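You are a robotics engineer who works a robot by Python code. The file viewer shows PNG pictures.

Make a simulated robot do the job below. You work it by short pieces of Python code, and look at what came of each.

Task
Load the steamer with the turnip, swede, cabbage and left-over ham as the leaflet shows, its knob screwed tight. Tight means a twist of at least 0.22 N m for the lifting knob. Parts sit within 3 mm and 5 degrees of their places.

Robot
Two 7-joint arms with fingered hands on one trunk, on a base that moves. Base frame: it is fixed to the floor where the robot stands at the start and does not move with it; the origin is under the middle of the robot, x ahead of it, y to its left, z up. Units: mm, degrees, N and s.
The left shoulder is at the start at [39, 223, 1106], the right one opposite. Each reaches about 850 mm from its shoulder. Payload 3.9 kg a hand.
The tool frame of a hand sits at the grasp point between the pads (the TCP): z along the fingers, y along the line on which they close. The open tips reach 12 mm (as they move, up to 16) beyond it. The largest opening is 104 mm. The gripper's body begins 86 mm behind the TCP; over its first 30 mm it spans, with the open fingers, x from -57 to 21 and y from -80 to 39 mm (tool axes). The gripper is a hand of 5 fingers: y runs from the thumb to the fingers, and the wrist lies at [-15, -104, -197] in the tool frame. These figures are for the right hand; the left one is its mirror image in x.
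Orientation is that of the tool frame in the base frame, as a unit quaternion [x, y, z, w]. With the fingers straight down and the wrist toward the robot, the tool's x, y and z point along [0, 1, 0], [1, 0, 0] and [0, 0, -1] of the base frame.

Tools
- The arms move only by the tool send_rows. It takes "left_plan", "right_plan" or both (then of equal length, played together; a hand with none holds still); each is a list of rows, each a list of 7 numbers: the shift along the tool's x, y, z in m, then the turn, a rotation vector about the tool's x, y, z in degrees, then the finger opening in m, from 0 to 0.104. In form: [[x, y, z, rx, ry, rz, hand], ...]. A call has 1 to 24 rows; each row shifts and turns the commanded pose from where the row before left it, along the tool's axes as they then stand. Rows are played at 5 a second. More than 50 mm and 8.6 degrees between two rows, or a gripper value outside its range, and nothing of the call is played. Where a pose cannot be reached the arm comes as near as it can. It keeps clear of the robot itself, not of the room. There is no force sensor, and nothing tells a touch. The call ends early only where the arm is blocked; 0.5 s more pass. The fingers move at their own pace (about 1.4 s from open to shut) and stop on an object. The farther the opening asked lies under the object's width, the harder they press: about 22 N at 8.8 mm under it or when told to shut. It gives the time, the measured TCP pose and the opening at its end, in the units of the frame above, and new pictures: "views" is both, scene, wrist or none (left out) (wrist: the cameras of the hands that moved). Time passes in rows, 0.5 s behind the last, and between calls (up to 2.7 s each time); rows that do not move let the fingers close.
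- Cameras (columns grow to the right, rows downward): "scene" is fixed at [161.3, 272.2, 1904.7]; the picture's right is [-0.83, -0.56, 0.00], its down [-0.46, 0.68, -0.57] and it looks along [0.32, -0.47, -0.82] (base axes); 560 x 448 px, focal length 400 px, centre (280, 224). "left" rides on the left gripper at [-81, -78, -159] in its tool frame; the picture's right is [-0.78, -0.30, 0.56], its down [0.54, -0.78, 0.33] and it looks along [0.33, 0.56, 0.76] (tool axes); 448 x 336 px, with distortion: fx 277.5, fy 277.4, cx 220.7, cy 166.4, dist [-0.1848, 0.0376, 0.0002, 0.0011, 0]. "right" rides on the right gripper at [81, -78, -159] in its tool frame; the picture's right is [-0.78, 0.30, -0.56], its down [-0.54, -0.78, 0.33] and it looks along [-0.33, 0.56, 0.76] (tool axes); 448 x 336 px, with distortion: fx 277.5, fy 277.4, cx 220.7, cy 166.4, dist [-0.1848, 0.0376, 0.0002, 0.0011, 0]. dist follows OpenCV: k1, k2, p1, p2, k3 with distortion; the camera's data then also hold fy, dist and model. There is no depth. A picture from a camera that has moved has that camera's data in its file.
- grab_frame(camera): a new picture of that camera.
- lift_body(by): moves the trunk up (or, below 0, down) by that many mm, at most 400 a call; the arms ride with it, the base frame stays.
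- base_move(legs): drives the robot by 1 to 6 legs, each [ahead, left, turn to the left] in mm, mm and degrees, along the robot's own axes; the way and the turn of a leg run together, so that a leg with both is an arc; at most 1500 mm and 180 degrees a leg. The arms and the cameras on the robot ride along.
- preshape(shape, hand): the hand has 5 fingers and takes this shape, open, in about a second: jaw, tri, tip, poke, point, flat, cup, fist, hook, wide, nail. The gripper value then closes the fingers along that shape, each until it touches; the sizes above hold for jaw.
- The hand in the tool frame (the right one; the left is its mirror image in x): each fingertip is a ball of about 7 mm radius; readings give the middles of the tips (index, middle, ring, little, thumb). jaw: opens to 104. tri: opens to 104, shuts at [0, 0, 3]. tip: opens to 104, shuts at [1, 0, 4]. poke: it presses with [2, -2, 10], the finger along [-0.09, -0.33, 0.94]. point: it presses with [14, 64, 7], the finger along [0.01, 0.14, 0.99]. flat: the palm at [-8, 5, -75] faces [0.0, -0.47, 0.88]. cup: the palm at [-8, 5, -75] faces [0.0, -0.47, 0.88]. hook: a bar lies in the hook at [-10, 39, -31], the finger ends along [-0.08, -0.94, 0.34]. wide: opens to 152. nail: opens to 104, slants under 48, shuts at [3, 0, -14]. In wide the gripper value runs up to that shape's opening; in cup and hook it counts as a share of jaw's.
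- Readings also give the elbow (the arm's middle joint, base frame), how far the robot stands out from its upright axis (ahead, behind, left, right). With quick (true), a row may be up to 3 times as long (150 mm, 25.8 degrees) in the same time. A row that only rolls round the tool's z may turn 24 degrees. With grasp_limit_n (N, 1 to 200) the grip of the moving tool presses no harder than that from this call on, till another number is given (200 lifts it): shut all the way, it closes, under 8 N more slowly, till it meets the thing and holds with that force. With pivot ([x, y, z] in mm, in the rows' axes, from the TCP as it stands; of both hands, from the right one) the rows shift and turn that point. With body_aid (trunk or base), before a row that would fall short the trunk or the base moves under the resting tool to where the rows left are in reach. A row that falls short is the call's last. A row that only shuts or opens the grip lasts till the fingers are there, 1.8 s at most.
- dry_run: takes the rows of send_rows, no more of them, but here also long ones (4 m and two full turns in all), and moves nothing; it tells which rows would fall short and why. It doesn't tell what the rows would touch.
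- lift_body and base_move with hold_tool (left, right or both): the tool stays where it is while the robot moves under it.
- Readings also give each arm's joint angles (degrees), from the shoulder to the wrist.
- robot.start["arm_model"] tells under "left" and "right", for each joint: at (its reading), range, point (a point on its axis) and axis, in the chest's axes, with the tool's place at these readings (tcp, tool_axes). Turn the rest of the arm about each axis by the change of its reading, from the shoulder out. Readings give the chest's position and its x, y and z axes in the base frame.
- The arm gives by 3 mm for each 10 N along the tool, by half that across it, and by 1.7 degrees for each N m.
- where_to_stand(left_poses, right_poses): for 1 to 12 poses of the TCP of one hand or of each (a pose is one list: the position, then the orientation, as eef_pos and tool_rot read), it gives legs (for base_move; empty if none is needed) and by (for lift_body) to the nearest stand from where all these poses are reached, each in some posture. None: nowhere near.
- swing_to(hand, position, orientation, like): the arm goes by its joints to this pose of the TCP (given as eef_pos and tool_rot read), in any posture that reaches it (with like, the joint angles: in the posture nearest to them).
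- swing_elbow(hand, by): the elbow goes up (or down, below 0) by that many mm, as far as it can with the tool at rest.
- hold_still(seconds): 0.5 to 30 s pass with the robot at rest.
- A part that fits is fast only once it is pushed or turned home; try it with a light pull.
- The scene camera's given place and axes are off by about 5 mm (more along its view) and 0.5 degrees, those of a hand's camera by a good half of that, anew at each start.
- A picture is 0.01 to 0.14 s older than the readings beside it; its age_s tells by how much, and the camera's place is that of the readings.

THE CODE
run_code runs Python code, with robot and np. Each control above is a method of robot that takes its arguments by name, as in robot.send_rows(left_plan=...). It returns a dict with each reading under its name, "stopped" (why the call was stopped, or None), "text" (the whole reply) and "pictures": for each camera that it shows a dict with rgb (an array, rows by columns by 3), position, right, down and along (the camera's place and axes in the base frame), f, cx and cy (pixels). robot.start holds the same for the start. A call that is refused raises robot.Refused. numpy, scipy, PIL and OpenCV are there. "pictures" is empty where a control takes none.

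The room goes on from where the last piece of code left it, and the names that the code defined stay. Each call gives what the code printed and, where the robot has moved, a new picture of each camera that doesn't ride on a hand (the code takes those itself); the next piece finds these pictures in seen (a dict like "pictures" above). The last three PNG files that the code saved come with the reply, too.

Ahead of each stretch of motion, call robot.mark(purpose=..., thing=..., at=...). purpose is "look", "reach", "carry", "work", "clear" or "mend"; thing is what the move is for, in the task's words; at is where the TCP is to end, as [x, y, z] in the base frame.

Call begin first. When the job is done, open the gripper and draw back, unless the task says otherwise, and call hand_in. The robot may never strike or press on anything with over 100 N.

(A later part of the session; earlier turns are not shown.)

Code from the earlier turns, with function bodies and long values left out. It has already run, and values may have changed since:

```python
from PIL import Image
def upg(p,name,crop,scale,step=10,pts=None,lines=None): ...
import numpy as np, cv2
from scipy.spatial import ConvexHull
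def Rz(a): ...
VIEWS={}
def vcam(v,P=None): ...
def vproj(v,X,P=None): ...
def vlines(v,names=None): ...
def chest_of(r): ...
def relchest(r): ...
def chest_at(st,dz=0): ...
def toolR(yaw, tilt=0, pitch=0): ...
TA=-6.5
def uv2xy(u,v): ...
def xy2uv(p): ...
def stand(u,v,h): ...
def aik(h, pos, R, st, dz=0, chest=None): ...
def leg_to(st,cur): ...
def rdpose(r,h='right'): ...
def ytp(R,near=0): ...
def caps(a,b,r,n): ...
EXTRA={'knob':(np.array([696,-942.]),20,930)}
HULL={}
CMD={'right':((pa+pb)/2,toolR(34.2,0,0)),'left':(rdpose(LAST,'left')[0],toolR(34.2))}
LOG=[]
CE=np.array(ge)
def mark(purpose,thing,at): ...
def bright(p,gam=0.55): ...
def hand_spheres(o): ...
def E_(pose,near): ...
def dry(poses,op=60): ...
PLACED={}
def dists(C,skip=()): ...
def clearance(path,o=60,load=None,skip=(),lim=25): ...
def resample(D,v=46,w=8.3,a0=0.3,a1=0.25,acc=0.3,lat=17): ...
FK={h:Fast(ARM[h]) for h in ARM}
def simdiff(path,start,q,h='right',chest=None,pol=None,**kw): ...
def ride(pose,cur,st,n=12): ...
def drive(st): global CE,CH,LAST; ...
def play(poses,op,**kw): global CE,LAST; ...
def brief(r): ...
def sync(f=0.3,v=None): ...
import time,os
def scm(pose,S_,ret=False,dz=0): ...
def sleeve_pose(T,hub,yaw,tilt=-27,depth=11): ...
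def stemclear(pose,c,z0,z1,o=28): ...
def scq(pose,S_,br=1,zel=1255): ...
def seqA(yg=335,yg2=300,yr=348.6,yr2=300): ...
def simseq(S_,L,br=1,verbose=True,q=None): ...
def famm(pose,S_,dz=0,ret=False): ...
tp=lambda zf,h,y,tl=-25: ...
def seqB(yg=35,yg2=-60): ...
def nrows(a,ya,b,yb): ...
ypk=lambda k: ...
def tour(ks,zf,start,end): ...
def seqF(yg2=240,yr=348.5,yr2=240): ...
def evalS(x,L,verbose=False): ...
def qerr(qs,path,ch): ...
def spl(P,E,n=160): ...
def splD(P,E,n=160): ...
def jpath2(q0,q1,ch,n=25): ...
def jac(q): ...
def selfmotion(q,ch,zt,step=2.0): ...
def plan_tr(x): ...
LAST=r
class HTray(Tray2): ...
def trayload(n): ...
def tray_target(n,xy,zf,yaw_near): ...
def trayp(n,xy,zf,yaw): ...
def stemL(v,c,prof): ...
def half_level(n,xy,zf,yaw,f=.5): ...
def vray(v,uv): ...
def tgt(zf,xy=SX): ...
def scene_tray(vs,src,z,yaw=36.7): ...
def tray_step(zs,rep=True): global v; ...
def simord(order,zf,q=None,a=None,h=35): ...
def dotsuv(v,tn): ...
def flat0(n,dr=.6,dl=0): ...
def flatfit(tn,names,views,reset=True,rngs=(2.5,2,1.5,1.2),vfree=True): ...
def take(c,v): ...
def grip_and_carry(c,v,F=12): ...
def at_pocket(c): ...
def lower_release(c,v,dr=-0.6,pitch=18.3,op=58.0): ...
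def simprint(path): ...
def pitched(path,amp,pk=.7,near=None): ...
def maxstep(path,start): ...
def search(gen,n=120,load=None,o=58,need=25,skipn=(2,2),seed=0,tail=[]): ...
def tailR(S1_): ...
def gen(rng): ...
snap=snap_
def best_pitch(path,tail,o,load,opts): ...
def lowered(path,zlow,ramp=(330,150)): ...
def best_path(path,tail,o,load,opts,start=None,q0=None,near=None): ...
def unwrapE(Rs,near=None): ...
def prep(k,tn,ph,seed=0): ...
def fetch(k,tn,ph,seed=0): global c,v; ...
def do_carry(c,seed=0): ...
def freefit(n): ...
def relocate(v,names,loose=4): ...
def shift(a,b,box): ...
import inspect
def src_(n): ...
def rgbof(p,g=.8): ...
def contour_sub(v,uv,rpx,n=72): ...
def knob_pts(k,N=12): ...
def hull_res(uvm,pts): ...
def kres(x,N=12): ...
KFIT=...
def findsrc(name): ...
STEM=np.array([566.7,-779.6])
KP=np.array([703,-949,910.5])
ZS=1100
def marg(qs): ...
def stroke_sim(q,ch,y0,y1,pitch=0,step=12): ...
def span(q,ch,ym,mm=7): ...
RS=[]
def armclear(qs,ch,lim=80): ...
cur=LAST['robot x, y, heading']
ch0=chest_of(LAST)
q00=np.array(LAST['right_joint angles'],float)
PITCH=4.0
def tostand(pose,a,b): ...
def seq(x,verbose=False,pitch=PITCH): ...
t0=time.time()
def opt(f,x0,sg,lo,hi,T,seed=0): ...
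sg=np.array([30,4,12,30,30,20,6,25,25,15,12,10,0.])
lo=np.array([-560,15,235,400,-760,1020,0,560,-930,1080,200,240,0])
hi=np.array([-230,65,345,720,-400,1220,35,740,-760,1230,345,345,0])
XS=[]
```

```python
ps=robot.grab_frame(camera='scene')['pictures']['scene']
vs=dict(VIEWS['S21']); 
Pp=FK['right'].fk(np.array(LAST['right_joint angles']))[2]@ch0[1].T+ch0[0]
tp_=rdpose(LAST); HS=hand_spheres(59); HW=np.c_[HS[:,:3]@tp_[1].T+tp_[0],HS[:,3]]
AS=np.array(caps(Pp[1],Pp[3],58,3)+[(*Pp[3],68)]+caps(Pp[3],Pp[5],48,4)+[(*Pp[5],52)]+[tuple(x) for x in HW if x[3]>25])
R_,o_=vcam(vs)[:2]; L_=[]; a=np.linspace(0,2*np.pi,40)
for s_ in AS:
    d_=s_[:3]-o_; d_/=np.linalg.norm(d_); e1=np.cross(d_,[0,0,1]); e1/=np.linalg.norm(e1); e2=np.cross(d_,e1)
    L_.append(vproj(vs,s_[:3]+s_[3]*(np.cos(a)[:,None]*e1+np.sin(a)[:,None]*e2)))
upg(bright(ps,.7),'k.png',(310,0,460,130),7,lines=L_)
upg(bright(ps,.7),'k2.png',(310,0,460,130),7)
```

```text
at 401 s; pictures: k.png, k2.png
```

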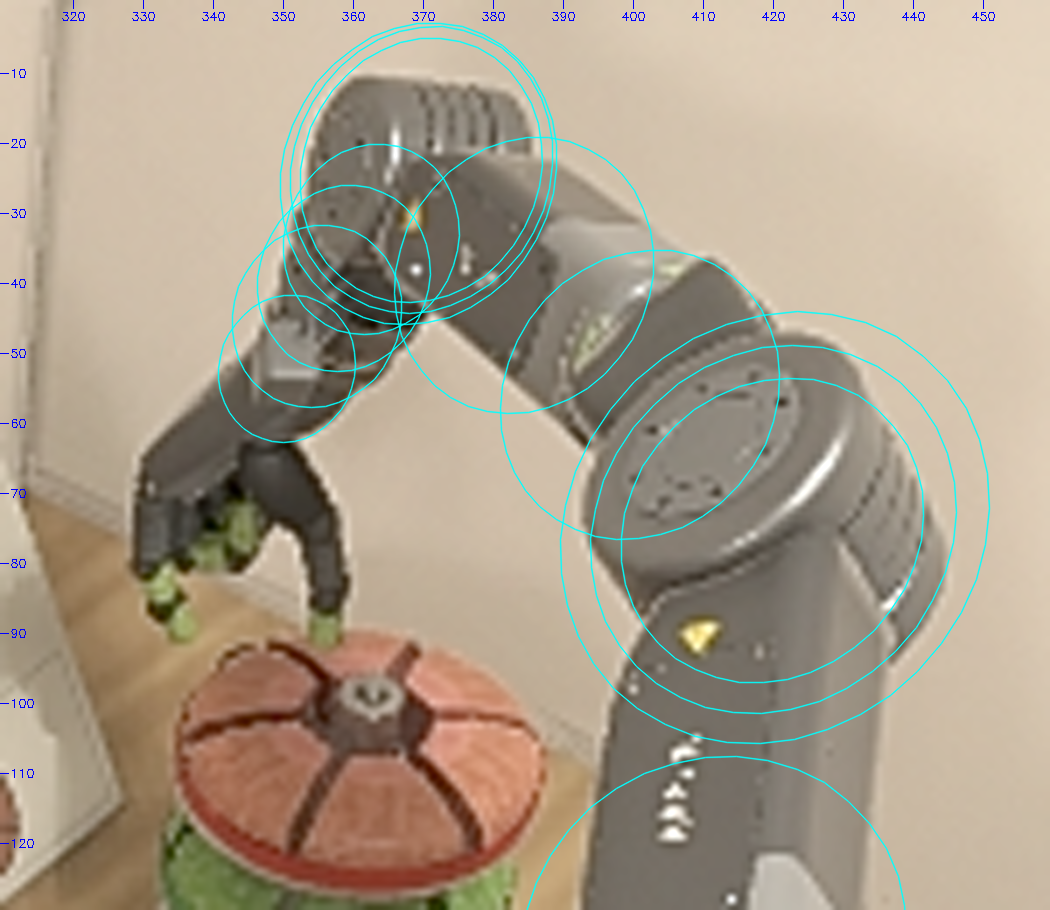

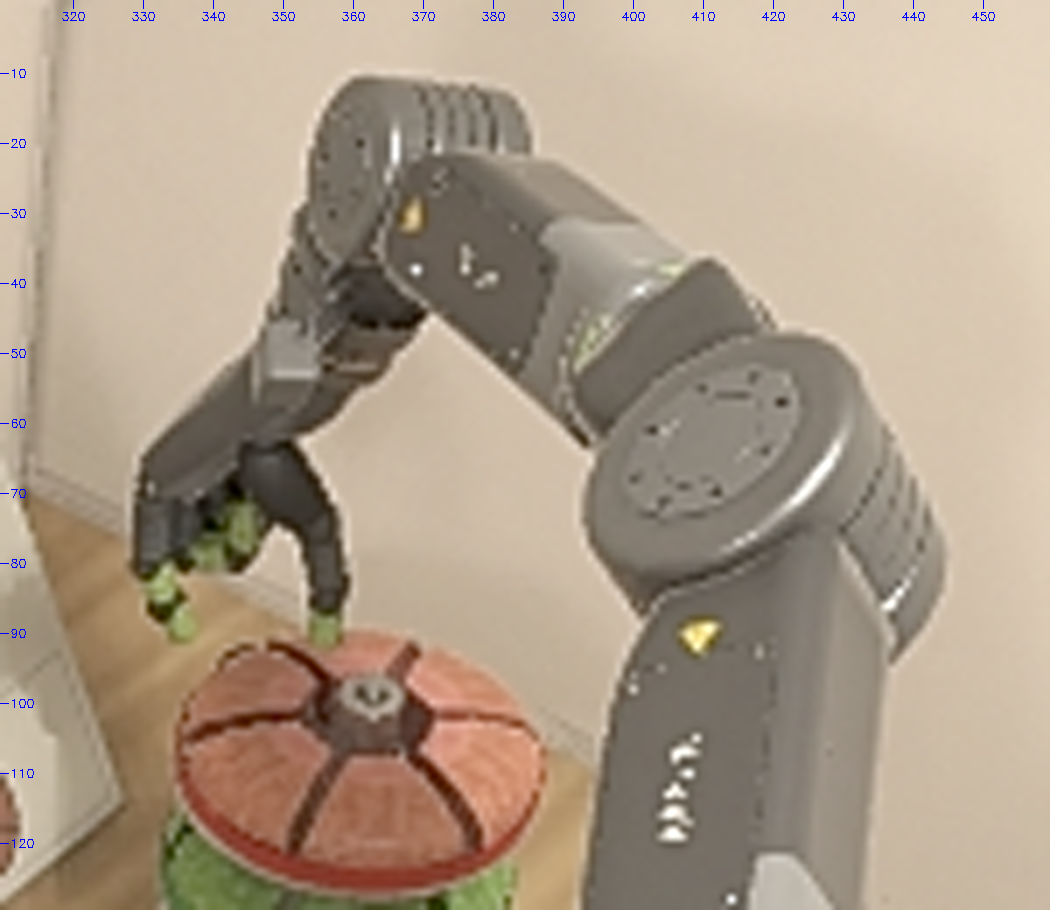

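```python
for i,(c_,r_) in enumerate(LOG):
    if r_['right_opening']<35: print(i,r_['time'],r_['right_eef_pos'],ytp(rdpose(r_)[1]).round(),r_['right_opening'],r_['right_shape'],r_['right_fingertips'][0],r_['right_fingertips'][4])
ims=[]
for k_ in ['R59','R60','R61','R62','R93','R94','R95','R96']:
    v_=VIEWS[k_]; im=rgbof(v_['p'],.6)[150:336,120:320]; im=cv2.resize(im,None,fx=1.7,fy=1.7,interpolation=cv2.INTER_CUBIC); cv2.putText(im,k_,(4,16),0,.5,(0,255,255),1); ims.append(im)
Image.fromarray(np.vstack([np.hstack(ims[:4]),np.hstack(ims[4:])])).save('k.png')
ims=[]
for k_ in ['R61','R95','R67','R103','R107','R123']:
    v_=VIEWS[k_]; im=cv2.resize(rgbof(v_['p'],.9),None,fx=1.4,fy=1.4); R_,o_=vcam(v_)[:2]
    for u_ in range(450,960,15):
        X=np.r_[uv2xy(u_,-952),882.2]; Xc=R_@(X-o_)
        if Xc[2]>0 and np.hypot(*Xc[:2])/Xc[2]<1.25: cv2.circle(im,tuple((vproj(v_,X[None])[0]*1.4).round().astype(int).tolist()),1,(0,0,255),-1)
    ims.append(im)
Image.fromarray(np.vstack([np.hstack(ims[i:i+2]) for i in (0,2,4)])).save('k2.png')
```

```text
1 12.3 [666.5, -452.0, 925.8] [-7. 24. -0.] 32.9 tip [1.0, 18.3, 3.6] [-0.7, -19.9, 2.4]
13 40.8 [630.9, -771.6, 942.3] [ 7. -0. 20.] 0.1 tip [7.7, 2.2, 3.7] [0.2, -5.8, 2.0]
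56 174.4 [655.6, 187.3, 941.8] [-24. -22.   0.] 20.3 tip [0.0, 18.3, 3.8] [2.6, -17.9, 3.3]
57 179.5 [589.9, -525.4, 1075.0] [-107.  -22.   -0.] 20.4 tip [0.0, 18.3, 3.8] [-0.9, -18.4, 2.8]
58 181.2 [574.3, -662.6, 1147.0] [-116.  -23.    0.] 19.8 tip [0.0, 18.3, 3.8] [0.2, -18.0, 3.4]
59 183.6 [565.2, -781.0, 1142.9] [-118.  -25.   -0.] 19.7 tip [0.0, 18.3, 3.8] [0.9, -18.3, 3.0]
60 184.6 [565.7, -780.7, 1125.8] [-116.  -24.   -0.] 19.3 tip [0.0, 18.3, 3.8] [0.9, -18.3, 3.0]
61 185.9 [565.7, -780.6, 1107.5] [-116.  -25.   -0.] 19.6 tip [0.0, 18.3, 3.8] [-0.2, -18.5, 3.3]
62 187.4 [564.8, -779.9, 1057.4] [-117.  -24.    0.] 19.6 tip [0.0, 18.3, 3.8] [-1.2, -17.5, 2.9]
63 188.9 [565.5, -778.5, 1009.2] [-117.  -25.   -0.] 19.8 tip [0.0, 18.3, 3.8] [0.6, -17.3, 2.8]
98 295.5 [891.6, -153.3, 922.7] [-70. -22.   0.] 17.0 tip [0.2, 15.6, 5.1] [-0.4, -20.7, 2.7]
99 300.1 [578.6, -651.5, 1124.1] [-116.  -21.    0.] 17.1 tip [1.3, 15.0, 4.1] [1.9, -20.0, 2.9]
100 301.9 [565.8, -783.4, 1119.8] [-116.  -21.   -1.] 17.5 tip [1.3, 15.0, 4.1] [0.1, -20.5, 2.9]
101 303.0 [567.1, -783.2, 1107.2] [-117.  -20.   -1.] 17.5 tip [1.3, 15.0, 4.1] [0.1, -20.5, 2.9]
102 304.4 [566.6, -781.9, 1085.7] [-117.  -20.   -1.] 17.6 tip [1.3, 15.0, 4.1] [0.6, -20.7, 3.7]
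103 305.6 [566.0, -781.0, 1056.6] [-117.  -21.   -1.] 17.3 tip [1.3, 15.0, 4.1] [2.2, -20.2, 3.9]
at 401 s; pictures: k.png, k2.png
```

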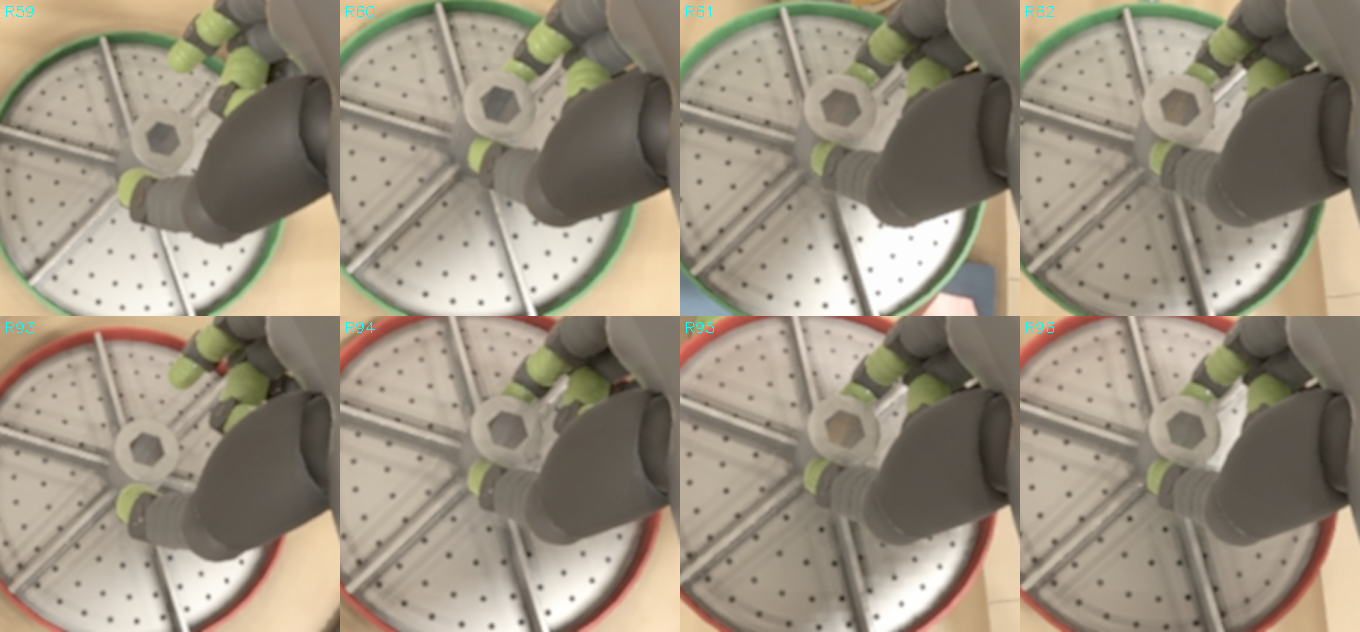

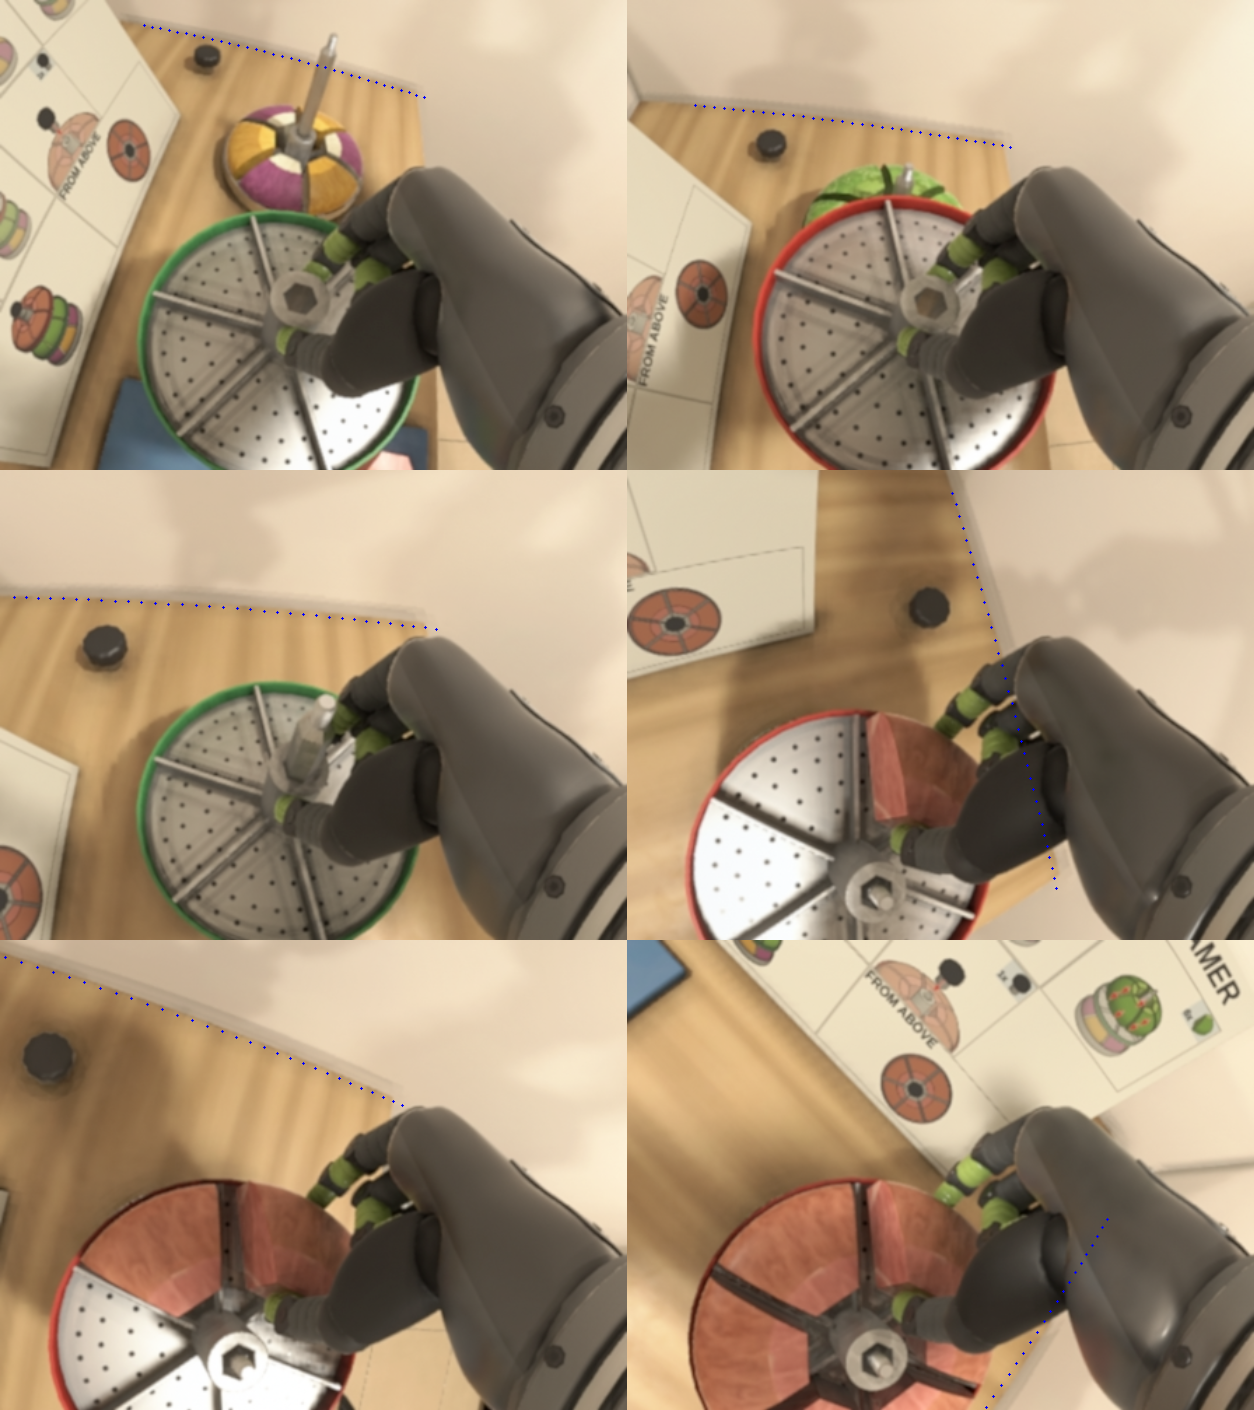

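```python
def seq(x,verbose=False,dz=0,SP=240):
    v_,h_,yp,mx,my,mz,mp,ix,iy,iz,yi,yh,tl,pi_,u_=x; S_=stand(u_,v_,h_); ch=chest_at(S_,dz); cha=(ch0[0]+[0,0,dz],ch0[1]); dh=S_[2]-cur[2]; st=(CMD['right'][0]+[0,0,dz],CMD['right'][1])
    Ipost=(np.array([ix,iy,iz]),toolR(yi,tl,pi_)); Ipre=tostand(Ipost,S_,cur); p0=st[0]; e1=np.array([yi-dh,tl,pi_])
    P1=resample(splD([p0,p0+([2,2,22] if dz<10 else [-1,14,6]),np.array([mx,my,mz]),Ipre[0]],[CE,CE+[4,0,0],np.array([(CE[0]+e1[0])/2,tl/2,mp]),e1],200),v=48,w=8.4)
    qa=simdiff(P1,st,q00,chest=cha); ep=np.array([yp,tl,0])
    P2=resample(splD([Ipost[0],KP+[0,0,90],KP+[0,0,45],KP],[np.array([yi,tl,pi_]),ep,ep,ep],120),v=48,w=8.4); qb=simdiff(P2,Ipost,qa[-1],chest=ch)
    top=np.r_[STEM,1130]; eh=np.array([yh,tl,0])
    P3=resample(splD([KP,KP+[0,0,90],KP*.7+top*.3+[0,0,140],top+[10,-12,8],np.r_[STEM,ZS]],[ep,ep,(ep+eh)/2,eh,eh],120),v=48,w=8.4); qc=simdiff(P3,P2[-1],qb[-1],chest=ch)
    ys=np.arange(yh-12,yh-SP-1,-12); P4=[(np.r_[STEM,ZS],toolR(y,tl,0)) for y in ys]; qd=simdiff(P4,P3[-1],qc[-1],chest=ch)
    qs=np.vstack([qa,qb,qc,qd]); m=marg(qs); dq=np.abs(np.diff(np.vstack([q00,qs]),axis=0)).max(1); er=max(qerr(qa,P1,cha),qerr(qb,P2,ch),qerr(qc,P3,ch),qerr(qd,P4,ch))
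    c1=clearance(P1[3:],59,lim=40); c2=clearance(ride(Ipre,cur,S_,8)[1],59,lim=70); c3=clearance(P2+P3[:-3],59,skip=('knob','table'),lim=40); a2=armclear(np.vstack([qb[::2],qb[-1:],qd[::3]]),ch)
    md=marg(qd).min(); dqd=dq[-len(qd):].max()
    cost=len(P1)+len(P2)+len(P3)+np.hypot(*(np.array(S_[:2])-cur[:2]))/40+sum(np.linalg.norm(np.diff([p[0] for p in P_],axis=0),axis=1).sum() for P_ in (P1,P2))/80+abs(tl)*.2
    cost+=3*max(0,9-m.min())+2*max(0,10-md)+2*max(0,dq.max()-14)+1.5*max(0,dqd-12)+5*min(er,20)
    cost+=sum(max(0,22-x_[0]) for x_ in c1.values())+sum(max(0,55-x_[0])*.4 for x_ in c2.values())+sum(max(0,26-x_[0]) for x_ in c3.values())+sum(max(0,32-x_[0]) for x_ in a2.values())
    if verbose:
        print('cost %.1f'%cost,dz,np.round(x).tolist(),'rows',len(P1),len(P2),len(P3),'err %.1f'%er,'margin',m.min(0).round(),'stroke margin %.0f dq %.0f all dq %.0f'%(md,dqd,dq.max())); print('  ',c1,c2,c3,a2); print('  ',qa[-1].round(),qb[-1].round(),qc[-1].round(),qd[9].round(),qd[-1].round())
        return dict(P1=P1,P2=P2,P3=P3,P4=P4,S=S_,Ipre=Ipre,Ipost=Ipost,qa=qa,qb=qb,qc=qc,qd=qd)
    return cost
sg=np.array([30,4,12,30,30,20,6,25,25,15,12,10,3,4,8.]); lo=np.array([-560,15,225,400,-760,1020,0,560,-930,1080,200,240,-14,0,90]); hi=np.array([-230,65,345,720,-400,1220,35,740,-760,1230,345,345,14,20,148])
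XS={}
for dz in (0,26):
  for j,x0 in enumerate(([-353,45,245,620,-623,1064,20,644,-902,1162,239,298,0,4,135],[-330,43,300,649,-603,1081,22,662,-904,1153,248,300,0,4,135])):
    x,c_=opt(lambda x:seq(x,dz=dz),x0,sg,lo,hi,40); XS[dz,j]=x; seq(x,True,dz)
```

```text
cost 96.0 0 [-311.0, 44.0, 244.0, 628.0, -570.0, 1054.0, 25.0, 581.0, -908.0, 1169.0, 220.0, 286.0, -2.0, 5.0, 132.0] rows 28 9 12 err 0.1 margin [91.  6. 59. 15. 53.  6. 43.] stroke margin 6 dq 9 all dq 13
   {} {('hand', 'wall'): (68.6, 7), ('hand', 'R246'): (68.3, 4), ('hand', 'R66'): (68.5, 0)} {('hand', 'leaf'): (31.5, 8), ('hand', 'wall'): (32.3, 10), ('hand', 'R306'): (37.7, 8)} {'stem': (32, 4), 'hub': (42, 4), 'tier': (52, 4), 'leaf': (43, 4), 'R306': (17, 4), 'R246': (43, 4), 'R186': (44, 4), 'R126': (37, 4), 'R66': (33, 4)}
   [ 37. 123. -59.  70. -86. 105. -50.] [  27.   80.  -50.   27. -111.   77.  -75.] [  42.  139.  -68.  122. -105.   70.  -67.] [ 26. 117. -57.  75. -51. 109.  13.] [ 35. 140. -88.  93.   0.  53.  86.]
cost 108.8 0 [-295.0, 45.0, 291.0, 673.0, -554.0, 1070.0, 33.0, 609.0, -910.0, 1190.0, 226.0, 290.0, 4.0, 5.0, 131.0] rows 30 13 12 err 0.0 margin [92.  6. 53. 17. 60.  6. 43.] stroke margin 6 dq 9 all dq 11
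   {} {('hand', 'wall'): (65.0, 7)} {('hand', 'tier'): (28.4, 12), ('hand', 'leaf'): (24.3, 12), ('hand', 'wall'): (27.7, 14), ('hand', 'R306'): (21.7, 12), ('hand', 'R246'): (38.8, 12)} {'stem': (40, 6), 'hub': (50, 6), 'tier': (31, 6), 'R306': (19, 6), 'R246': (32, 6), 'R186': (56, 6), 'R126': (65, 6), 'R66': (56, 6)}
   [ 26. 119. -51.  52. -84. 106. -69.] [  39.   98.  -94.   52.  -92.   40. -101.] [  42.  139.  -70.  119. -104.   70.  -76.] [ 28. 118. -62.  71. -50. 109.   2.] [ 36. 141. -91.  92.   2.  53.  77.]
cost 85.4 26 [-323.0, 45.0, 244.0, 636.0, -531.0, 1027.0, 28.0, 642.0, -908.0, 1148.0, 217.0, 286.0, -1.0, 10.0, 133.0] rows 28 9 12 err 0.1 margin [93.  8. 57. 11. 53.  9. 41.] stroke margin 8 dq 9 all dq 14
   {} {('hand', 'R306'): (54.8, 4), ('hand', 'R66'): (53.9, 0)} {('hand', 'leaf'): (32.7, 8), ('hand', 'wall'): (32.2, 10), ('hand', 'R306'): (39.7, 8)} {'stem': (38, 4), 'hub': (47, 4), 'tier': (55, 4), 'leaf': (41, 4), 'R306': (16, 4), 'R246': (48, 4), 'R186': (52, 4), 'R126': (44, 4), 'R66': (37, 4)}
   [ 37. 111. -53.  57. -89. 105. -49.] [  30.   77.  -54.   23. -111.   76.  -75.] [  39.  136.  -70.  123. -108.   69.  -62.] [ 29. 115. -60.  77. -52. 106.  15.] [ 37. 139. -90.  96.  -0.  48.  84.]
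cost 92.4 26 [-299.0, 45.0, 291.0, 714.0, -535.0, 1076.0, 35.0, 623.0, -910.0, 1174.0, 227.0, 291.0, 4.0, 14.0, 131.0] rows 29 13 12 err 0.0 margin [96.  8. 52. 25. 57.  8. 41.] stroke margin 8 dq 9 all dq 12
   {} {('hand', 'wall'): (59.6, 7), ('hand', 'R306'): (65.7, 3)} {('hand', 'tier'): (28.7, 12), ('hand', 'leaf'): (23.2, 12), ('hand', 'wall'): (27.9, 14), ('hand', 'R306'): (22.3, 12), ('hand', 'R246'): (39.9, 12)} {'stem': (43, 6), 'hub': (51, 6), 'tier': (32, 6), 'R306': (22, 6), 'R246': (35, 6), 'R186': (60, 6), 'R126': (69, 6), 'R66': (57, 6)}
   [ 34. 116. -57.  51. -81. 101. -69.] [  36.   94.  -95.   50.  -91.   38. -100.] [  40.  137.  -72.  119. -107.   67.  -72.] [ 31. 116. -65.  72. -52. 107.   2.] [ 38. 139. -93.  93.   0.  49.  76.]
at 401 s; pictures: none, as the robot has not moved
```

```python
_marg0=marg
def marg(qs):
    m=_marg0(qs); m[:,1]+=7; return m
src_seq=inspect.getsource(seq).replace("sum(max(0,32-x_[0]) for x_ in a2.values())","sum(max(0,(38 if k_!='wall' else 60)-x_[0])*1.5 for k_,x_ in a2.items())").replace("ep=np.array([yp,tl,0])","ep=np.array([yp,tl,PP0])").replace("eh=np.array([yh,tl,0])","eh=np.array([yh,tl,PP0])").replace("toolR(y,tl,0)) for y in ys","toolR(y,tl,PP0*(y-yh+SP)/SP*0+PP0*(y>yh-13))) for y in ys")
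exec(src_seq)
for PP0,dz in ((0,0),(0,26),(4,0),(4,26)):
  best_=None
  for j,x0 in enumerate(([-353,45,245,620,-623,1064,20,644,-902,1162,239,298,0,4,135],[-420,43,245,620,-560,1064,22,620,-904,1153,240,300,0,4,135])):
    x,c_=opt(lambda x:seq(x,dz=dz),x0,sg,lo,hi,26)
    if best_ is None or c_<best_[1]: best_=(x,c_)
  XS[PP0,dz,'b']=best_[0]; print('pitch',PP0); seq(best_[0],True,dz)
```

```text
pitch 0
cost 86.2 0 [-373.0, 47.0, 240.0, 620.0, -574.0, 1056.0, 34.0, 629.0, -915.0, 1160.0, 218.0, 295.0, -2.0, 5.0, 148.0] rows 28 9 13 err 0.0 margin [91.  9. 60. 11. 56.  9. 43.] stroke margin 10 dq 10 all dq 11
   {} {('hand', 'wall'): (67.5, 7), ('hand', 'R306'): (58.3, 4), ('hand', 'R246'): (69.0, 4), ('hand', 'R66'): (58.0, 1)} {('hand', 'leaf'): (35.4, 8), ('hand', 'wall'): (33.9, 10), ('hand', 'R306'): (39.7, 8)} {'stem': (64, 4), 'hub': (72, 4), 'tier': (64, 4), 'leaf': (38, 4), 'R306': (26, 4), 'R246': (58, 4), 'R186': (78, 4), 'R66': (73, 4)}
   [ 33. 122. -55.  73. -82. 106. -41.] [ 25.  93. -68.  52. -95.  76. -53.] [  46.  142.  -67.  133. -108.   71.  -65.] [ 29. 122. -57.  91. -51. 105.  18.] [ 36. 144. -87. 103.  -2.  52.  84.]
pitch 0
cost 74.5 26 [-328.0, 49.0, 241.0, 610.0, -586.0, 1062.0, 31.0, 625.0, -930.0, 1171.0, 214.0, 285.0, -1.0, 6.0, 147.0] rows 27 9 12 err 0.0 margin [100.   9.  51.  16.  53.  10.  41.] stroke margin 9 dq 9 all dq 12
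   {} {('hand', 'wall'): (54.6, 7)} {('hand', 'leaf'): (35.5, 8), ('hand', 'wall'): (33.0, 10)} {'stem': (62, 4), 'hub': (71, 4), 'tier': (64, 4), 'leaf': (38, 4), 'R306': (31, 4), 'R246': (69, 4), 'R126': (78, 4), 'R66': (60, 4)}
   [ 40. 121. -66.  60. -84. 104. -50.] [ 34.  88. -90.  37. -81.  67. -65.] [  49.  142.  -78.  128. -111.   71.  -62.] [ 42. 121. -73.  83. -52. 105.  17.] [ 45. 145. -96.  99.  -7.  48.  88.]
pitch 4
cost 81.0 0 [-382.0, 48.0, 239.0, 653.0, -538.0, 1045.0, 33.0, 630.0, -914.0, 1172.0, 226.0, 299.0, 0.0, 5.0, 148.0] rows 29 9 14 err 0.0 margin [93.  9. 61. 13. 61. 10. 43.] stroke margin 9 dq 14 all dq 14
   {} {('hand', 'wall'): (63.6, 7), ('hand', 'R306'): (69.5, 4), ('hand', 'R66'): (69.3, 1)} {('hand', 'wall'): (31.6, 10)} {'stem': (74, 4), 'tier': (73, 4), 'leaf': (43, 4), 'R306': (33, 4), 'R246': (63, 4)}
   [ 32. 124. -54.  75. -81. 105. -48.] [ 27.  94. -70.  51. -89.  75. -57.] [  47.  142.  -67.  131. -103.   70.  -74.] [ 29. 123. -57.  92. -51. 104.  14.] [ 35. 145. -86. 104.  -1.  52.  79.]
pitch 4
cost 71.2 26 [-366.0, 49.0, 242.0, 642.0, -535.0, 1056.0, 33.0, 615.0, -898.0, 1166.0, 212.0, 289.0, 0.0, 10.0, 143.0] rows 27 9 12 err 0.0 margin [100.   9.  54.  16.  58.  10.  41.] stroke margin 9 dq 13 all dq 13
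   {} {('hand', 'wall'): (69.5, 7), ('hand', 'R306'): (66.2, 4), ('hand', 'R246'): (65.2, 4), ('hand', 'R126'): (63.9, 1), ('hand', 'R66'): (65.6, 1)} {('hand', 'wall'): (30.4, 10)} {'stem': (73, 4), 'tier': (73, 4), 'leaf': (45, 4), 'R306': (35, 4), 'R246': (68, 4)}
   [ 42. 125. -64.  75. -77. 104. -36.] [ 34.  91. -85.  44. -83.  69. -62.] [  49.  139.  -73.  128. -106.   73.  -65.] [ 39. 120. -68.  87. -51. 103.  19.] [ 43. 145. -93. 105.  -6.  44.  87.]
at 401 s; pictures: none, as the robot has not moved
```

```python
PP0=0
x0=XS[0,26,'b'].copy(); x0[[2,12,14]]=[243,0,141]; sg2=sg.copy(); sg2[[2,12,14]]=0
x,c_=opt(lambda x:seq(x,dz=26),x0,sg2*.7,lo,hi,45,seed=3); XK=x; PK_=seq(x,True,26)
for q_,p_ in zip(PK_['qa'],PK_['P1']): print(p_[0].round(),ytp(p_[1],120).round(),q_.round())
for q_,p_ in zip(PK_['qb'],PK_['P2']): print(p_[0].round(),ytp(p_[1],220).round(),q_.round())
print(PK_['S'],leg_to(PK_['S'],cur))
```

```text
cost 73.6 26 [-341.0, 50.0, 243.0, 634.0, -636.0, 1076.0, 31.0, 622.0, -899.0, 1171.0, 219.0, 291.0, 0.0, 5.0, 141.0] rows 28 9 12 err 0.0 margin [101.   9.  52.  16.  52.  10.  41.] stroke margin 9 dq 10 all dq 13
   {} {} {('hand', 'leaf'): (34.6, 8), ('hand', 'wall'): (32.3, 10)} {'stem': (63, 4), 'hub': (72, 4), 'tier': (65, 4), 'leaf': (38, 4), 'R306': (31, 4), 'R246': (68, 4), 'R126': (80, 4), 'R66': (62, 4)}
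   [ 41. 123. -64.  70. -83. 105. -47.] [ 35.  88. -90.  38. -81.  68. -66.] [  50.  142.  -78.  128. -112.   71.  -66.] [ 42. 121. -72.  84. -54. 105.  14.] [ 46. 145. -95.  99.  -8.  50.  86.]
[ 631. -762. 1112.] [ 9.  1. 19.] [ 47. 118. -85.  46. -40.  67. 131.]
[ 630. -741. 1120.] [15.  1. 19.] [ 47. 120. -82.  52. -41.  67. 129.]
[ 629. -718. 1126.] [24.  1. 19.] [ 46. 122. -80.  58. -42.  68. 125.]
[ 629. -698. 1129.] [32.  1. 20.] [ 46. 123. -77.  62. -43.  69. 121.]
[ 629. -681. 1128.] [40.  1. 21.] [ 45. 123. -75.  64. -44.  71. 116.]
[ 630. -667. 1125.] [48.  1. 23.] [ 45. 123. -74.  67. -46.  72. 112.]
[ 631. -656. 1119.] [56.  1. 24.] [ 45. 122. -72.  69. -48.  74. 107.]
[ 632. -648. 1113.] [64.  0. 26.] [ 44. 121. -71.  71. -50.  74. 102.]
[ 633. -641. 1105.] [73.  0. 27.] [ 44. 120. -71.  73. -52.  75.  96.]
[ 634. -637. 1097.] [81.  0. 28.] [ 45. 120. -71.  75. -54.  75.  90.]
[ 635. -635. 1090.] [89.  0. 29.] [ 45. 120. -71.  76. -56.  75.  84.]
[ 635. -634. 1083.] [97.  0. 30.] [ 46. 119. -72.  78. -58.  75.  78.]
[ 635. -635. 1078.] [105.   0.  31.] [ 47. 119. -73.  79. -59.  75.  70.]
[ 634. -637. 1075.] [114.  -0.  31.] [ 48. 120. -74.  80. -60.  76.  63.]
[ 632. -639. 1075.] [122.  -0.  30.] [ 49. 120. -75.  80. -61.  77.  54.]
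[ 630. -643. 1076.] [130.  -0.  30.] [ 50. 120. -76.  80. -61.  78.  46.]
[ 627. -647. 1079.] [138.  -0.  29.] [ 51. 121. -76.  79. -62.  81.  37.]
[ 623. -653. 1085.] [146.  -0.  27.] [ 52. 121. -76.  78. -62.  84.  27.]
[ 619. -658. 1091.] [154.  -0.  26.] [ 52. 121. -75.  76. -63.  88.  18.]
[ 615. -665. 1099.] [162.  -0.  24.] [ 52. 121. -74.  74. -64.  91.   9.]
[ 610. -671. 1108.] [170.  -0.  21.] [ 51. 120. -73.  72. -66.  95.   0.]
[ 605. -678. 1118.] [178.  -0.  19.] [ 49. 120. -71.  70. -68.  98.  -9.]
[ 600. -686. 1129.] [186.  -0.  16.] [ 48. 120. -70.  69. -71. 101. -17.]
[ 595. -693. 1140.] [194.  -0.  14.] [ 46. 120. -68.  68. -74. 104. -26.]
[ 590. -700. 1151.] [201.  -0.  11.] [ 44. 121. -66.  68. -77. 105. -34.]
[ 585. -707. 1161.] [208.  -0.   8.] [ 42. 122. -65.  69. -80. 105. -40.]
[ 582. -711. 1167.] [212.  -0.   6.] [ 41. 122. -65.  70. -82. 105. -44.]
[ 580. -714. 1171.] [215.  -0.   5.] [ 41. 123. -64.  70. -83. 105. -47.]
[ 631. -904. 1160.] [222.  -0.   4.] [ 41. 121. -65.  69. -85. 103. -49.]
[ 646. -914. 1138.] [228.  -0.   3.] [ 40. 118. -67.  67. -88.  99. -54.]
[ 668. -927. 1103.] [235.  -0.   2.] [ 40. 113. -70.  62. -91.  93. -59.]
[ 687. -939. 1064.] [240.  -0.   1.] [ 39. 108. -73.  57. -93.  87. -64.]
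[ 700. -947. 1022.] [243.  -0.   0.] [ 39. 102. -78.  51. -93.  81. -66.]
[ 704. -949.  980.] [243.  -0.   0.] [ 39.  97. -83.  47. -90.  76. -66.]
[ 703. -949.  947.] [243.  -0.   0.] [ 37.  94. -87.  43. -86.  72. -65.]
[ 703. -949.  924.] [243.  -0.   0.] [ 36.  90. -89.  40. -83.  69. -66.]
[ 703. -949.  910.] [243.  -0.   0.] [ 35.  88. -90.  38. -81.  68. -66.]
[np.float64(101.48087581236811), np.float64(-354.8614616699932), np.float64(43.30589803147354)] [-152.7957011136518, -168.40069135018695, 4.805898031473539]
at 401 s; pictures: none, as the robot has not moved
```

```python
a=np.linspace(0,2*np.pi,60); L_=[]
for S_,zz in ((cur,(0,150)),(PK_['S'],(0,150))):
    for z in zz: L_.append(vproj(vs,np.c_[S_[0]+275*np.cos(a),S_[1]+275*np.sin(a),a*0+z]))
for z in (0,882): L_.append(vproj(vs,np.array([np.r_[uv2xy(430,v_),z] for v_ in (-950,500)])))
upg(bright(ps,.6),'k.png',(200,170,470,448),4,lines=L_)
ims=[cv2.resize(rgbof(VIEWS[k_]['p'],.6),None,fx=1.4,fy=1.4) for k_ in ['R0','R1','R119','R115']]
Image.fromarray(np.vstack([np.hstack(ims[i:i+2]) for i in (0,2)])).save('k2.png')
print(sorted({tuple(np.round(np.r_[xy2uv(r_['robot x, y, heading']),r_['robot x, y, heading'][2]-TA],-1)) for c_,r_ in LOG}))
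```

```text
[(np.float64(90.0), np.float64(-200.0), np.float64(60.0)), (np.float64(120.0), np.float64(-110.0), np.float64(40.0)), (np.float64(150.0), np.float64(-270.0), np.float64(40.0))]
at 401 s; pictures: k.png, k2.png
```

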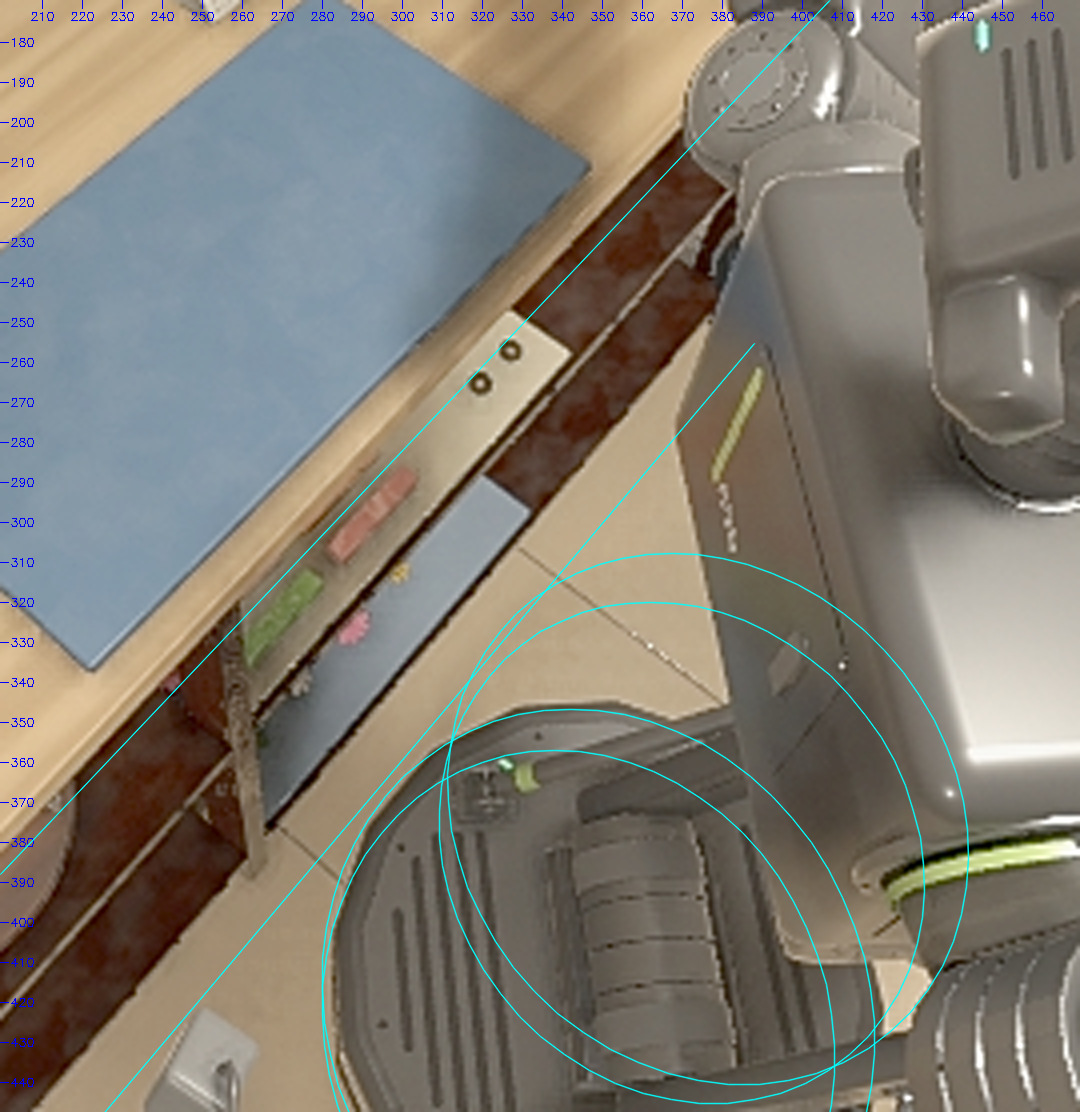

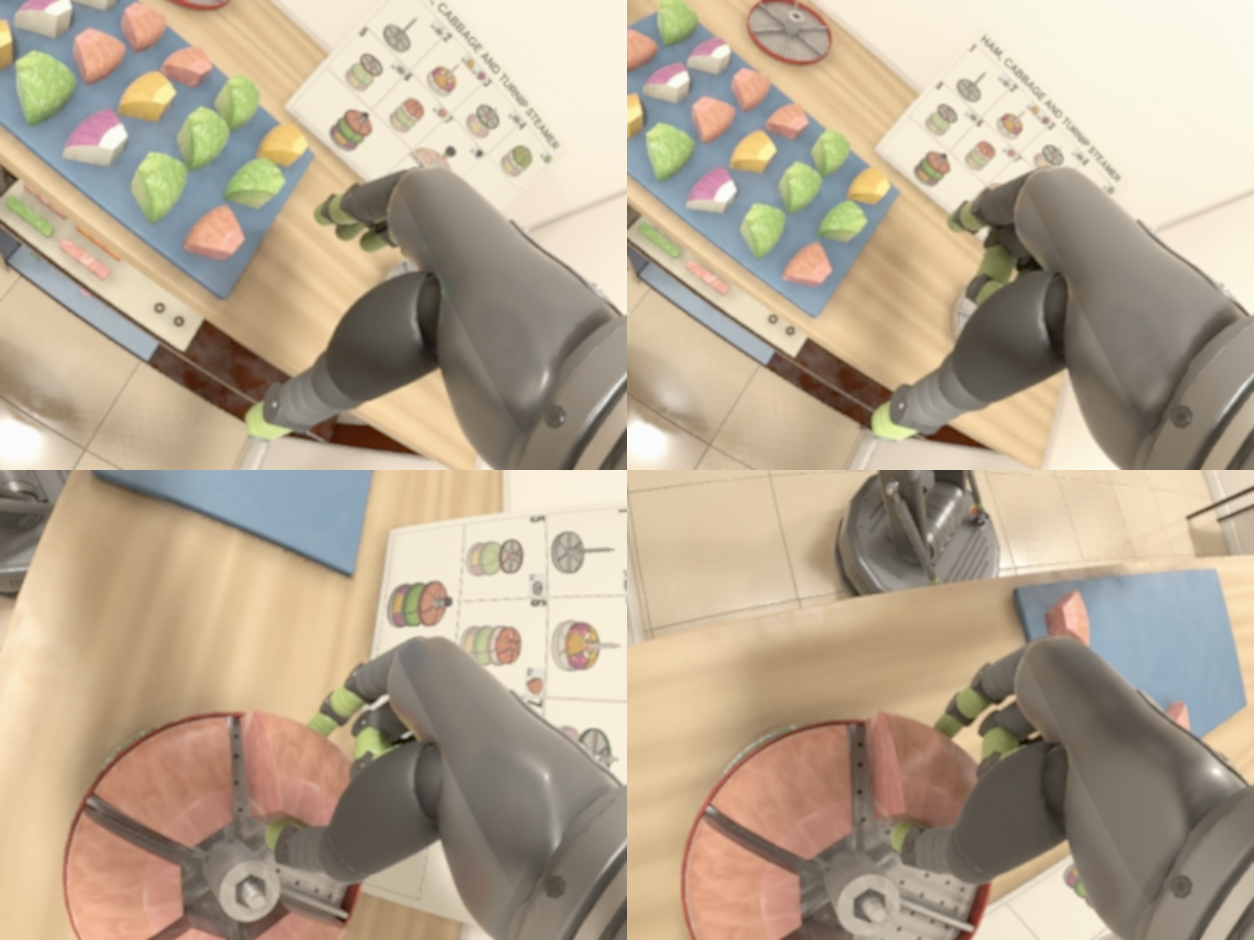

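```python
mark('clear','ham',CMD['right'][0]+[0,0,26]); r=robot.lift_body(by=26); LAST=r; brief(r); print(r['stopped'],r['chest position'],r['trunk travel left (down, up)'])
CMD['right']=(CMD['right'][0]+[0,0,r['chest position'][2]-ch0[0][2]],CMD['right'][1]); CH=relchest(r)
if 'left' in CMD: CMD['left']=(CMD['left'][0]+[0,0,26],CMD['left'][1])
print(rdpose(r)[0]-CMD['right'][0])
qs=simdiff(PK_['P1'],CMD['right'],r['right_joint angles']); print(qs[-1].round(),qerr(qs,PK_['P1'],chest_of(r)))
if dry(PK_['P1']):
    mark('reach','lifting knob',KP); r=play(PK_['P1'],59)
    r=drive(PK_['S']); print(r['stopped'])
```

```text
t 402.2 pos [ 633.  -775.5 1107.9] ytp [ 5.6  1.1 18.5] err [ 0.9 -1.2 26.9] op 59.8 q [ 30 116 -91  42 -15  64 125] elb z 1382.0
None [84.4, -147.1, 1274.1] [-389.0, 2.0]
[ 0.9 -1.2  3.8]
[ 29. 126. -66.  70. -73.  98. -48.] 0.0014917285656870726
DRY: every row is in reach
t 408.8 pos [ 581.9 -712.8 1173.3] ytp [214.4   0.2   4.8] err [1.6 0.9 1.9] op 59.8 q [ 28 127 -65  70 -73  98 -49] elb z 1438.5
stand [104.5, -351.0, 43.4] [ 143.6 -336.9] 49.9
t 411.2 pos [ 631.5 -892.4 1173.3] ytp [219.5   0.1   5.3] err [5.1 2.1 1.9] op 59.8 q [ 29 127 -65  70 -73  98 -48] elb z 1439.6
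None
at 411 s; pictures: scene
```

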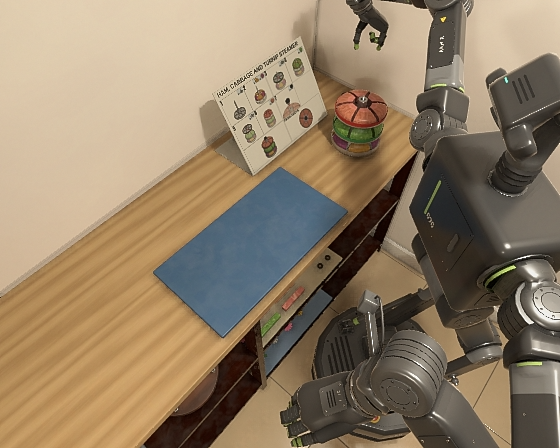

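```python
HAMS=[p for p in PLACED if PLACED[p][0]=='R']
v=snap(['R']+HAMS,3); sync(.6,v); vK0=v
def kmodel(xy,zt=915.5,R_=19.1): return np.r_[xy,zt,KFIT[3],R_,KFIT[5:10]]
def klines(v,k):
    uvm=vproj(v,knob_pts(k)); h=uvm[ConvexHull(uvm).vertices]; return [np.vstack([h,h[:1]])]
upg(bright(v['p'],.8),'r.png',(0,0,448,336),2.6,step=20,lines=klines(v,kmodel(KP[:2]))+vlines(v,['R']))
def tail(q,start,yp=243,yh=291,SP=240,show_=True):
    ch=chest_of(LAST); ep=np.array([yp,0,0.]); e0=E_(start,240)
    P2=resample(splD([start[0],KP+[0,0,90],KP+[0,0,45],KP],[e0,ep,ep,ep],120),v=48,w=8.4); qb=simdiff(P2,start,q,chest=ch)
    top=np.r_[STEM,1130]; eh=np.array([yh,0,0.])
    P3=resample(splD([KP,KP+[0,0,90],KP*.7+top*.3+[0,0,140],top+[10,-12,8],np.r_[STEM,ZS]],[ep,ep,(ep+eh)/2,eh,eh],120),v=48,w=8.4); qc=simdiff(P3,P2[-1],qb[-1],chest=ch)
    P4=[(np.r_[STEM,ZS],toolR(y)) for y in np.arange(yh-12,yh-SP-1,-12)]; qd=simdiff(P4,P3[-1],qc[-1],chest=ch)
    print(yp,yh,'err',round(qerr(qb,P2,ch),2),round(qerr(qc,P3,ch),2),round(qerr(qd,P4,ch),2),clearance(P2+P3[:-3],59,skip=('knob','table'),lim=45),armclear(qb,ch,60),armclear(np.vstack([qc,qd]),ch,60),qb[-1].round())
    if show_:
        for q_,p_ in zip(np.vstack([qc[-1:],qd]),[P3[-1]]+P4): print(ytp(p_[1],170).round()[0],q_.round())
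    return P2,P3,P4
_=tail(np.array(LAST['right_joint angles']),CMD['right'])
```

```text
243 291 err 0.0 0.03 0.0 {('hand', 'leaf'): (34.6, 8), ('hand', 'wall'): (32.3, 10), ('hand', 'R306'): (41.5, 9)} {'leaf': (38, 8), 'R306': (32, 8)} {'leaf': (47, 0), 'R306': (47, 0)} [ 24.  89. -82.  38. -80.  67. -67.]
291.0 [  49.  144.  -79.  128. -111.   69.  -67.]
279.0 [  47.  141.  -76.  126. -107.   77.  -58.]
267.0 [  45.  137.  -73.  122. -101.   83.  -49.]
255.0 [ 44. 134. -71. 118. -95.  89. -40.]
243.0 [ 43. 131. -70. 113. -90.  94. -33.]
231.0 [ 42. 129. -69. 108. -84.  97. -25.]
219.0 [ 41. 127. -69. 103. -78. 101. -18.]
207.0 [ 41. 125. -69.  98. -72. 103. -10.]
195.0 [ 41. 124. -70.  93. -66. 104.  -3.]
183.0 [ 41. 123. -71.  88. -60. 105.   5.]
171.0 [ 41. 123. -73.  85. -54. 104.  12.]
159.0 [ 42. 123. -76.  81. -47. 103.  19.]
147.0 [ 43. 124. -78.  79. -41. 101.  27.]
135.0 [ 44. 125. -81.  78. -36.  98.  34.]
123.0 [ 45. 127. -84.  78. -30.  94.  42.]
111.0 [ 46. 129. -87.  79. -25.  89.  49.]
99.0 [ 47. 132. -89.  82. -21.  83.  56.]
87.0 [ 47. 135. -92.  85. -17.  76.  63.]
75.0 [ 47. 139. -94.  89. -13.  69.  70.]
63.0 [ 47. 142. -95.  93. -10.  60.  77.]
51.0 [ 45. 145. -96.  98.  -7.  51.  84.]
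at 411 s; pictures: r.png
```

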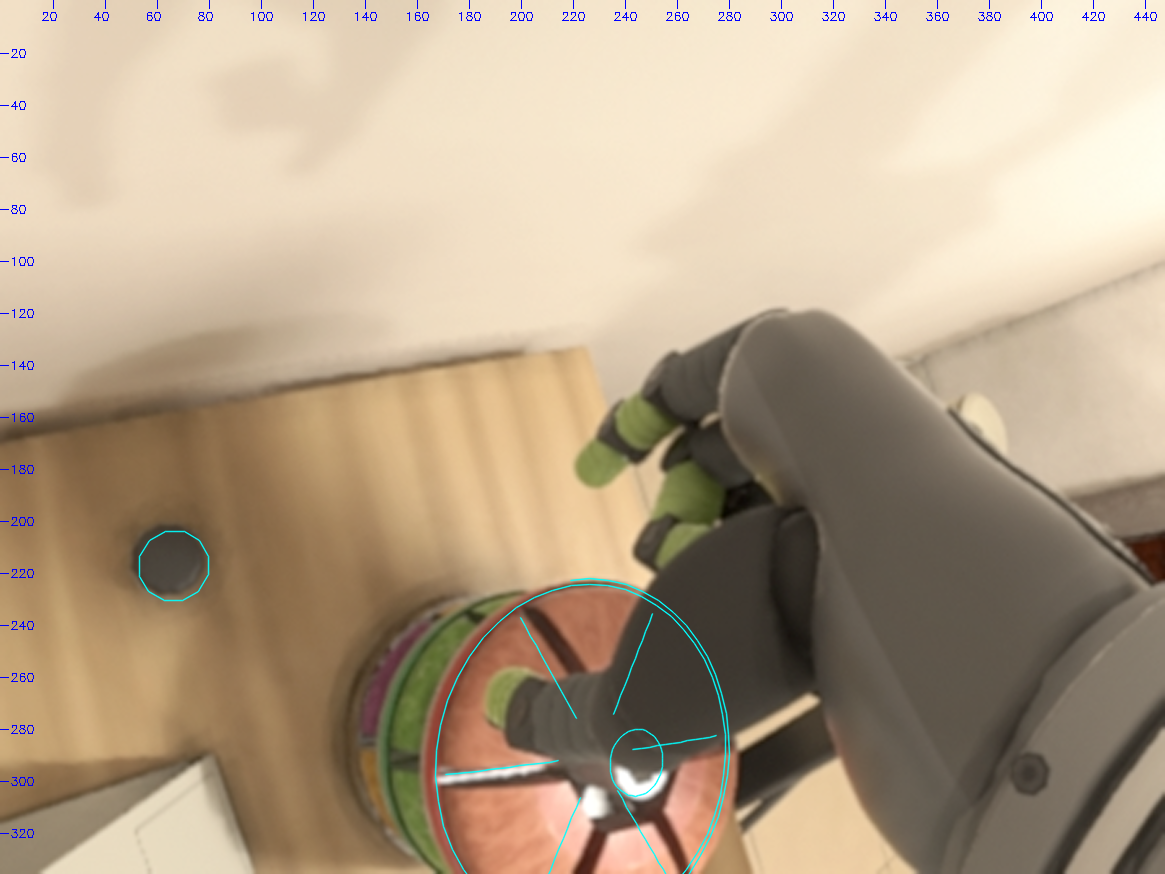

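```python
ep=np.array([243,0,0.]); HV=KP+[1,-1,42]
A=resample(splD([CMD['right'][0],KP+[0,0,100],HV],[CE,ep,ep],120),v=48,w=8.4)
print(clearance(A,59,lim=40),armclear(simdiff(A,CMD['right'],LAST['right_joint angles']),chest_of(LAST),60))
if dry(A+[(KP,toolR(*ep))]):
    mark('reach','lifting knob',KP); r=play(A,59)
    v=snap([],4); sync(.4,v); vK1=v
    upg(bright(v['p'],.7),'r.png',(0,60,330,336),3.5,step=20,lines=klines(v,kmodel(KP[:2])))
    ps=robot.grab_frame(camera='scene')['pictures']['scene']; upg(bright(ps,.7),'k2.png',(290,20,440,170),6)
```

```text
{('hand', 'leaf'): (38.7, 7), ('hand', 'wall'): (32.8, 6), ('hand', 'knob'): (30.2, 7)} {'leaf': (58, 7)}
DRY: every row is in reach
t 413.4 pos [ 705.8 -950.1  955.6] ytp [242.9   0.2  -0.1] err [ 1.8 -0.1  3.1] op 59.8 q [ 23  96 -77  45 -82  70 -66] elb z 1293.6
at 413 s; pictures: scene, r.png, k2.png
```

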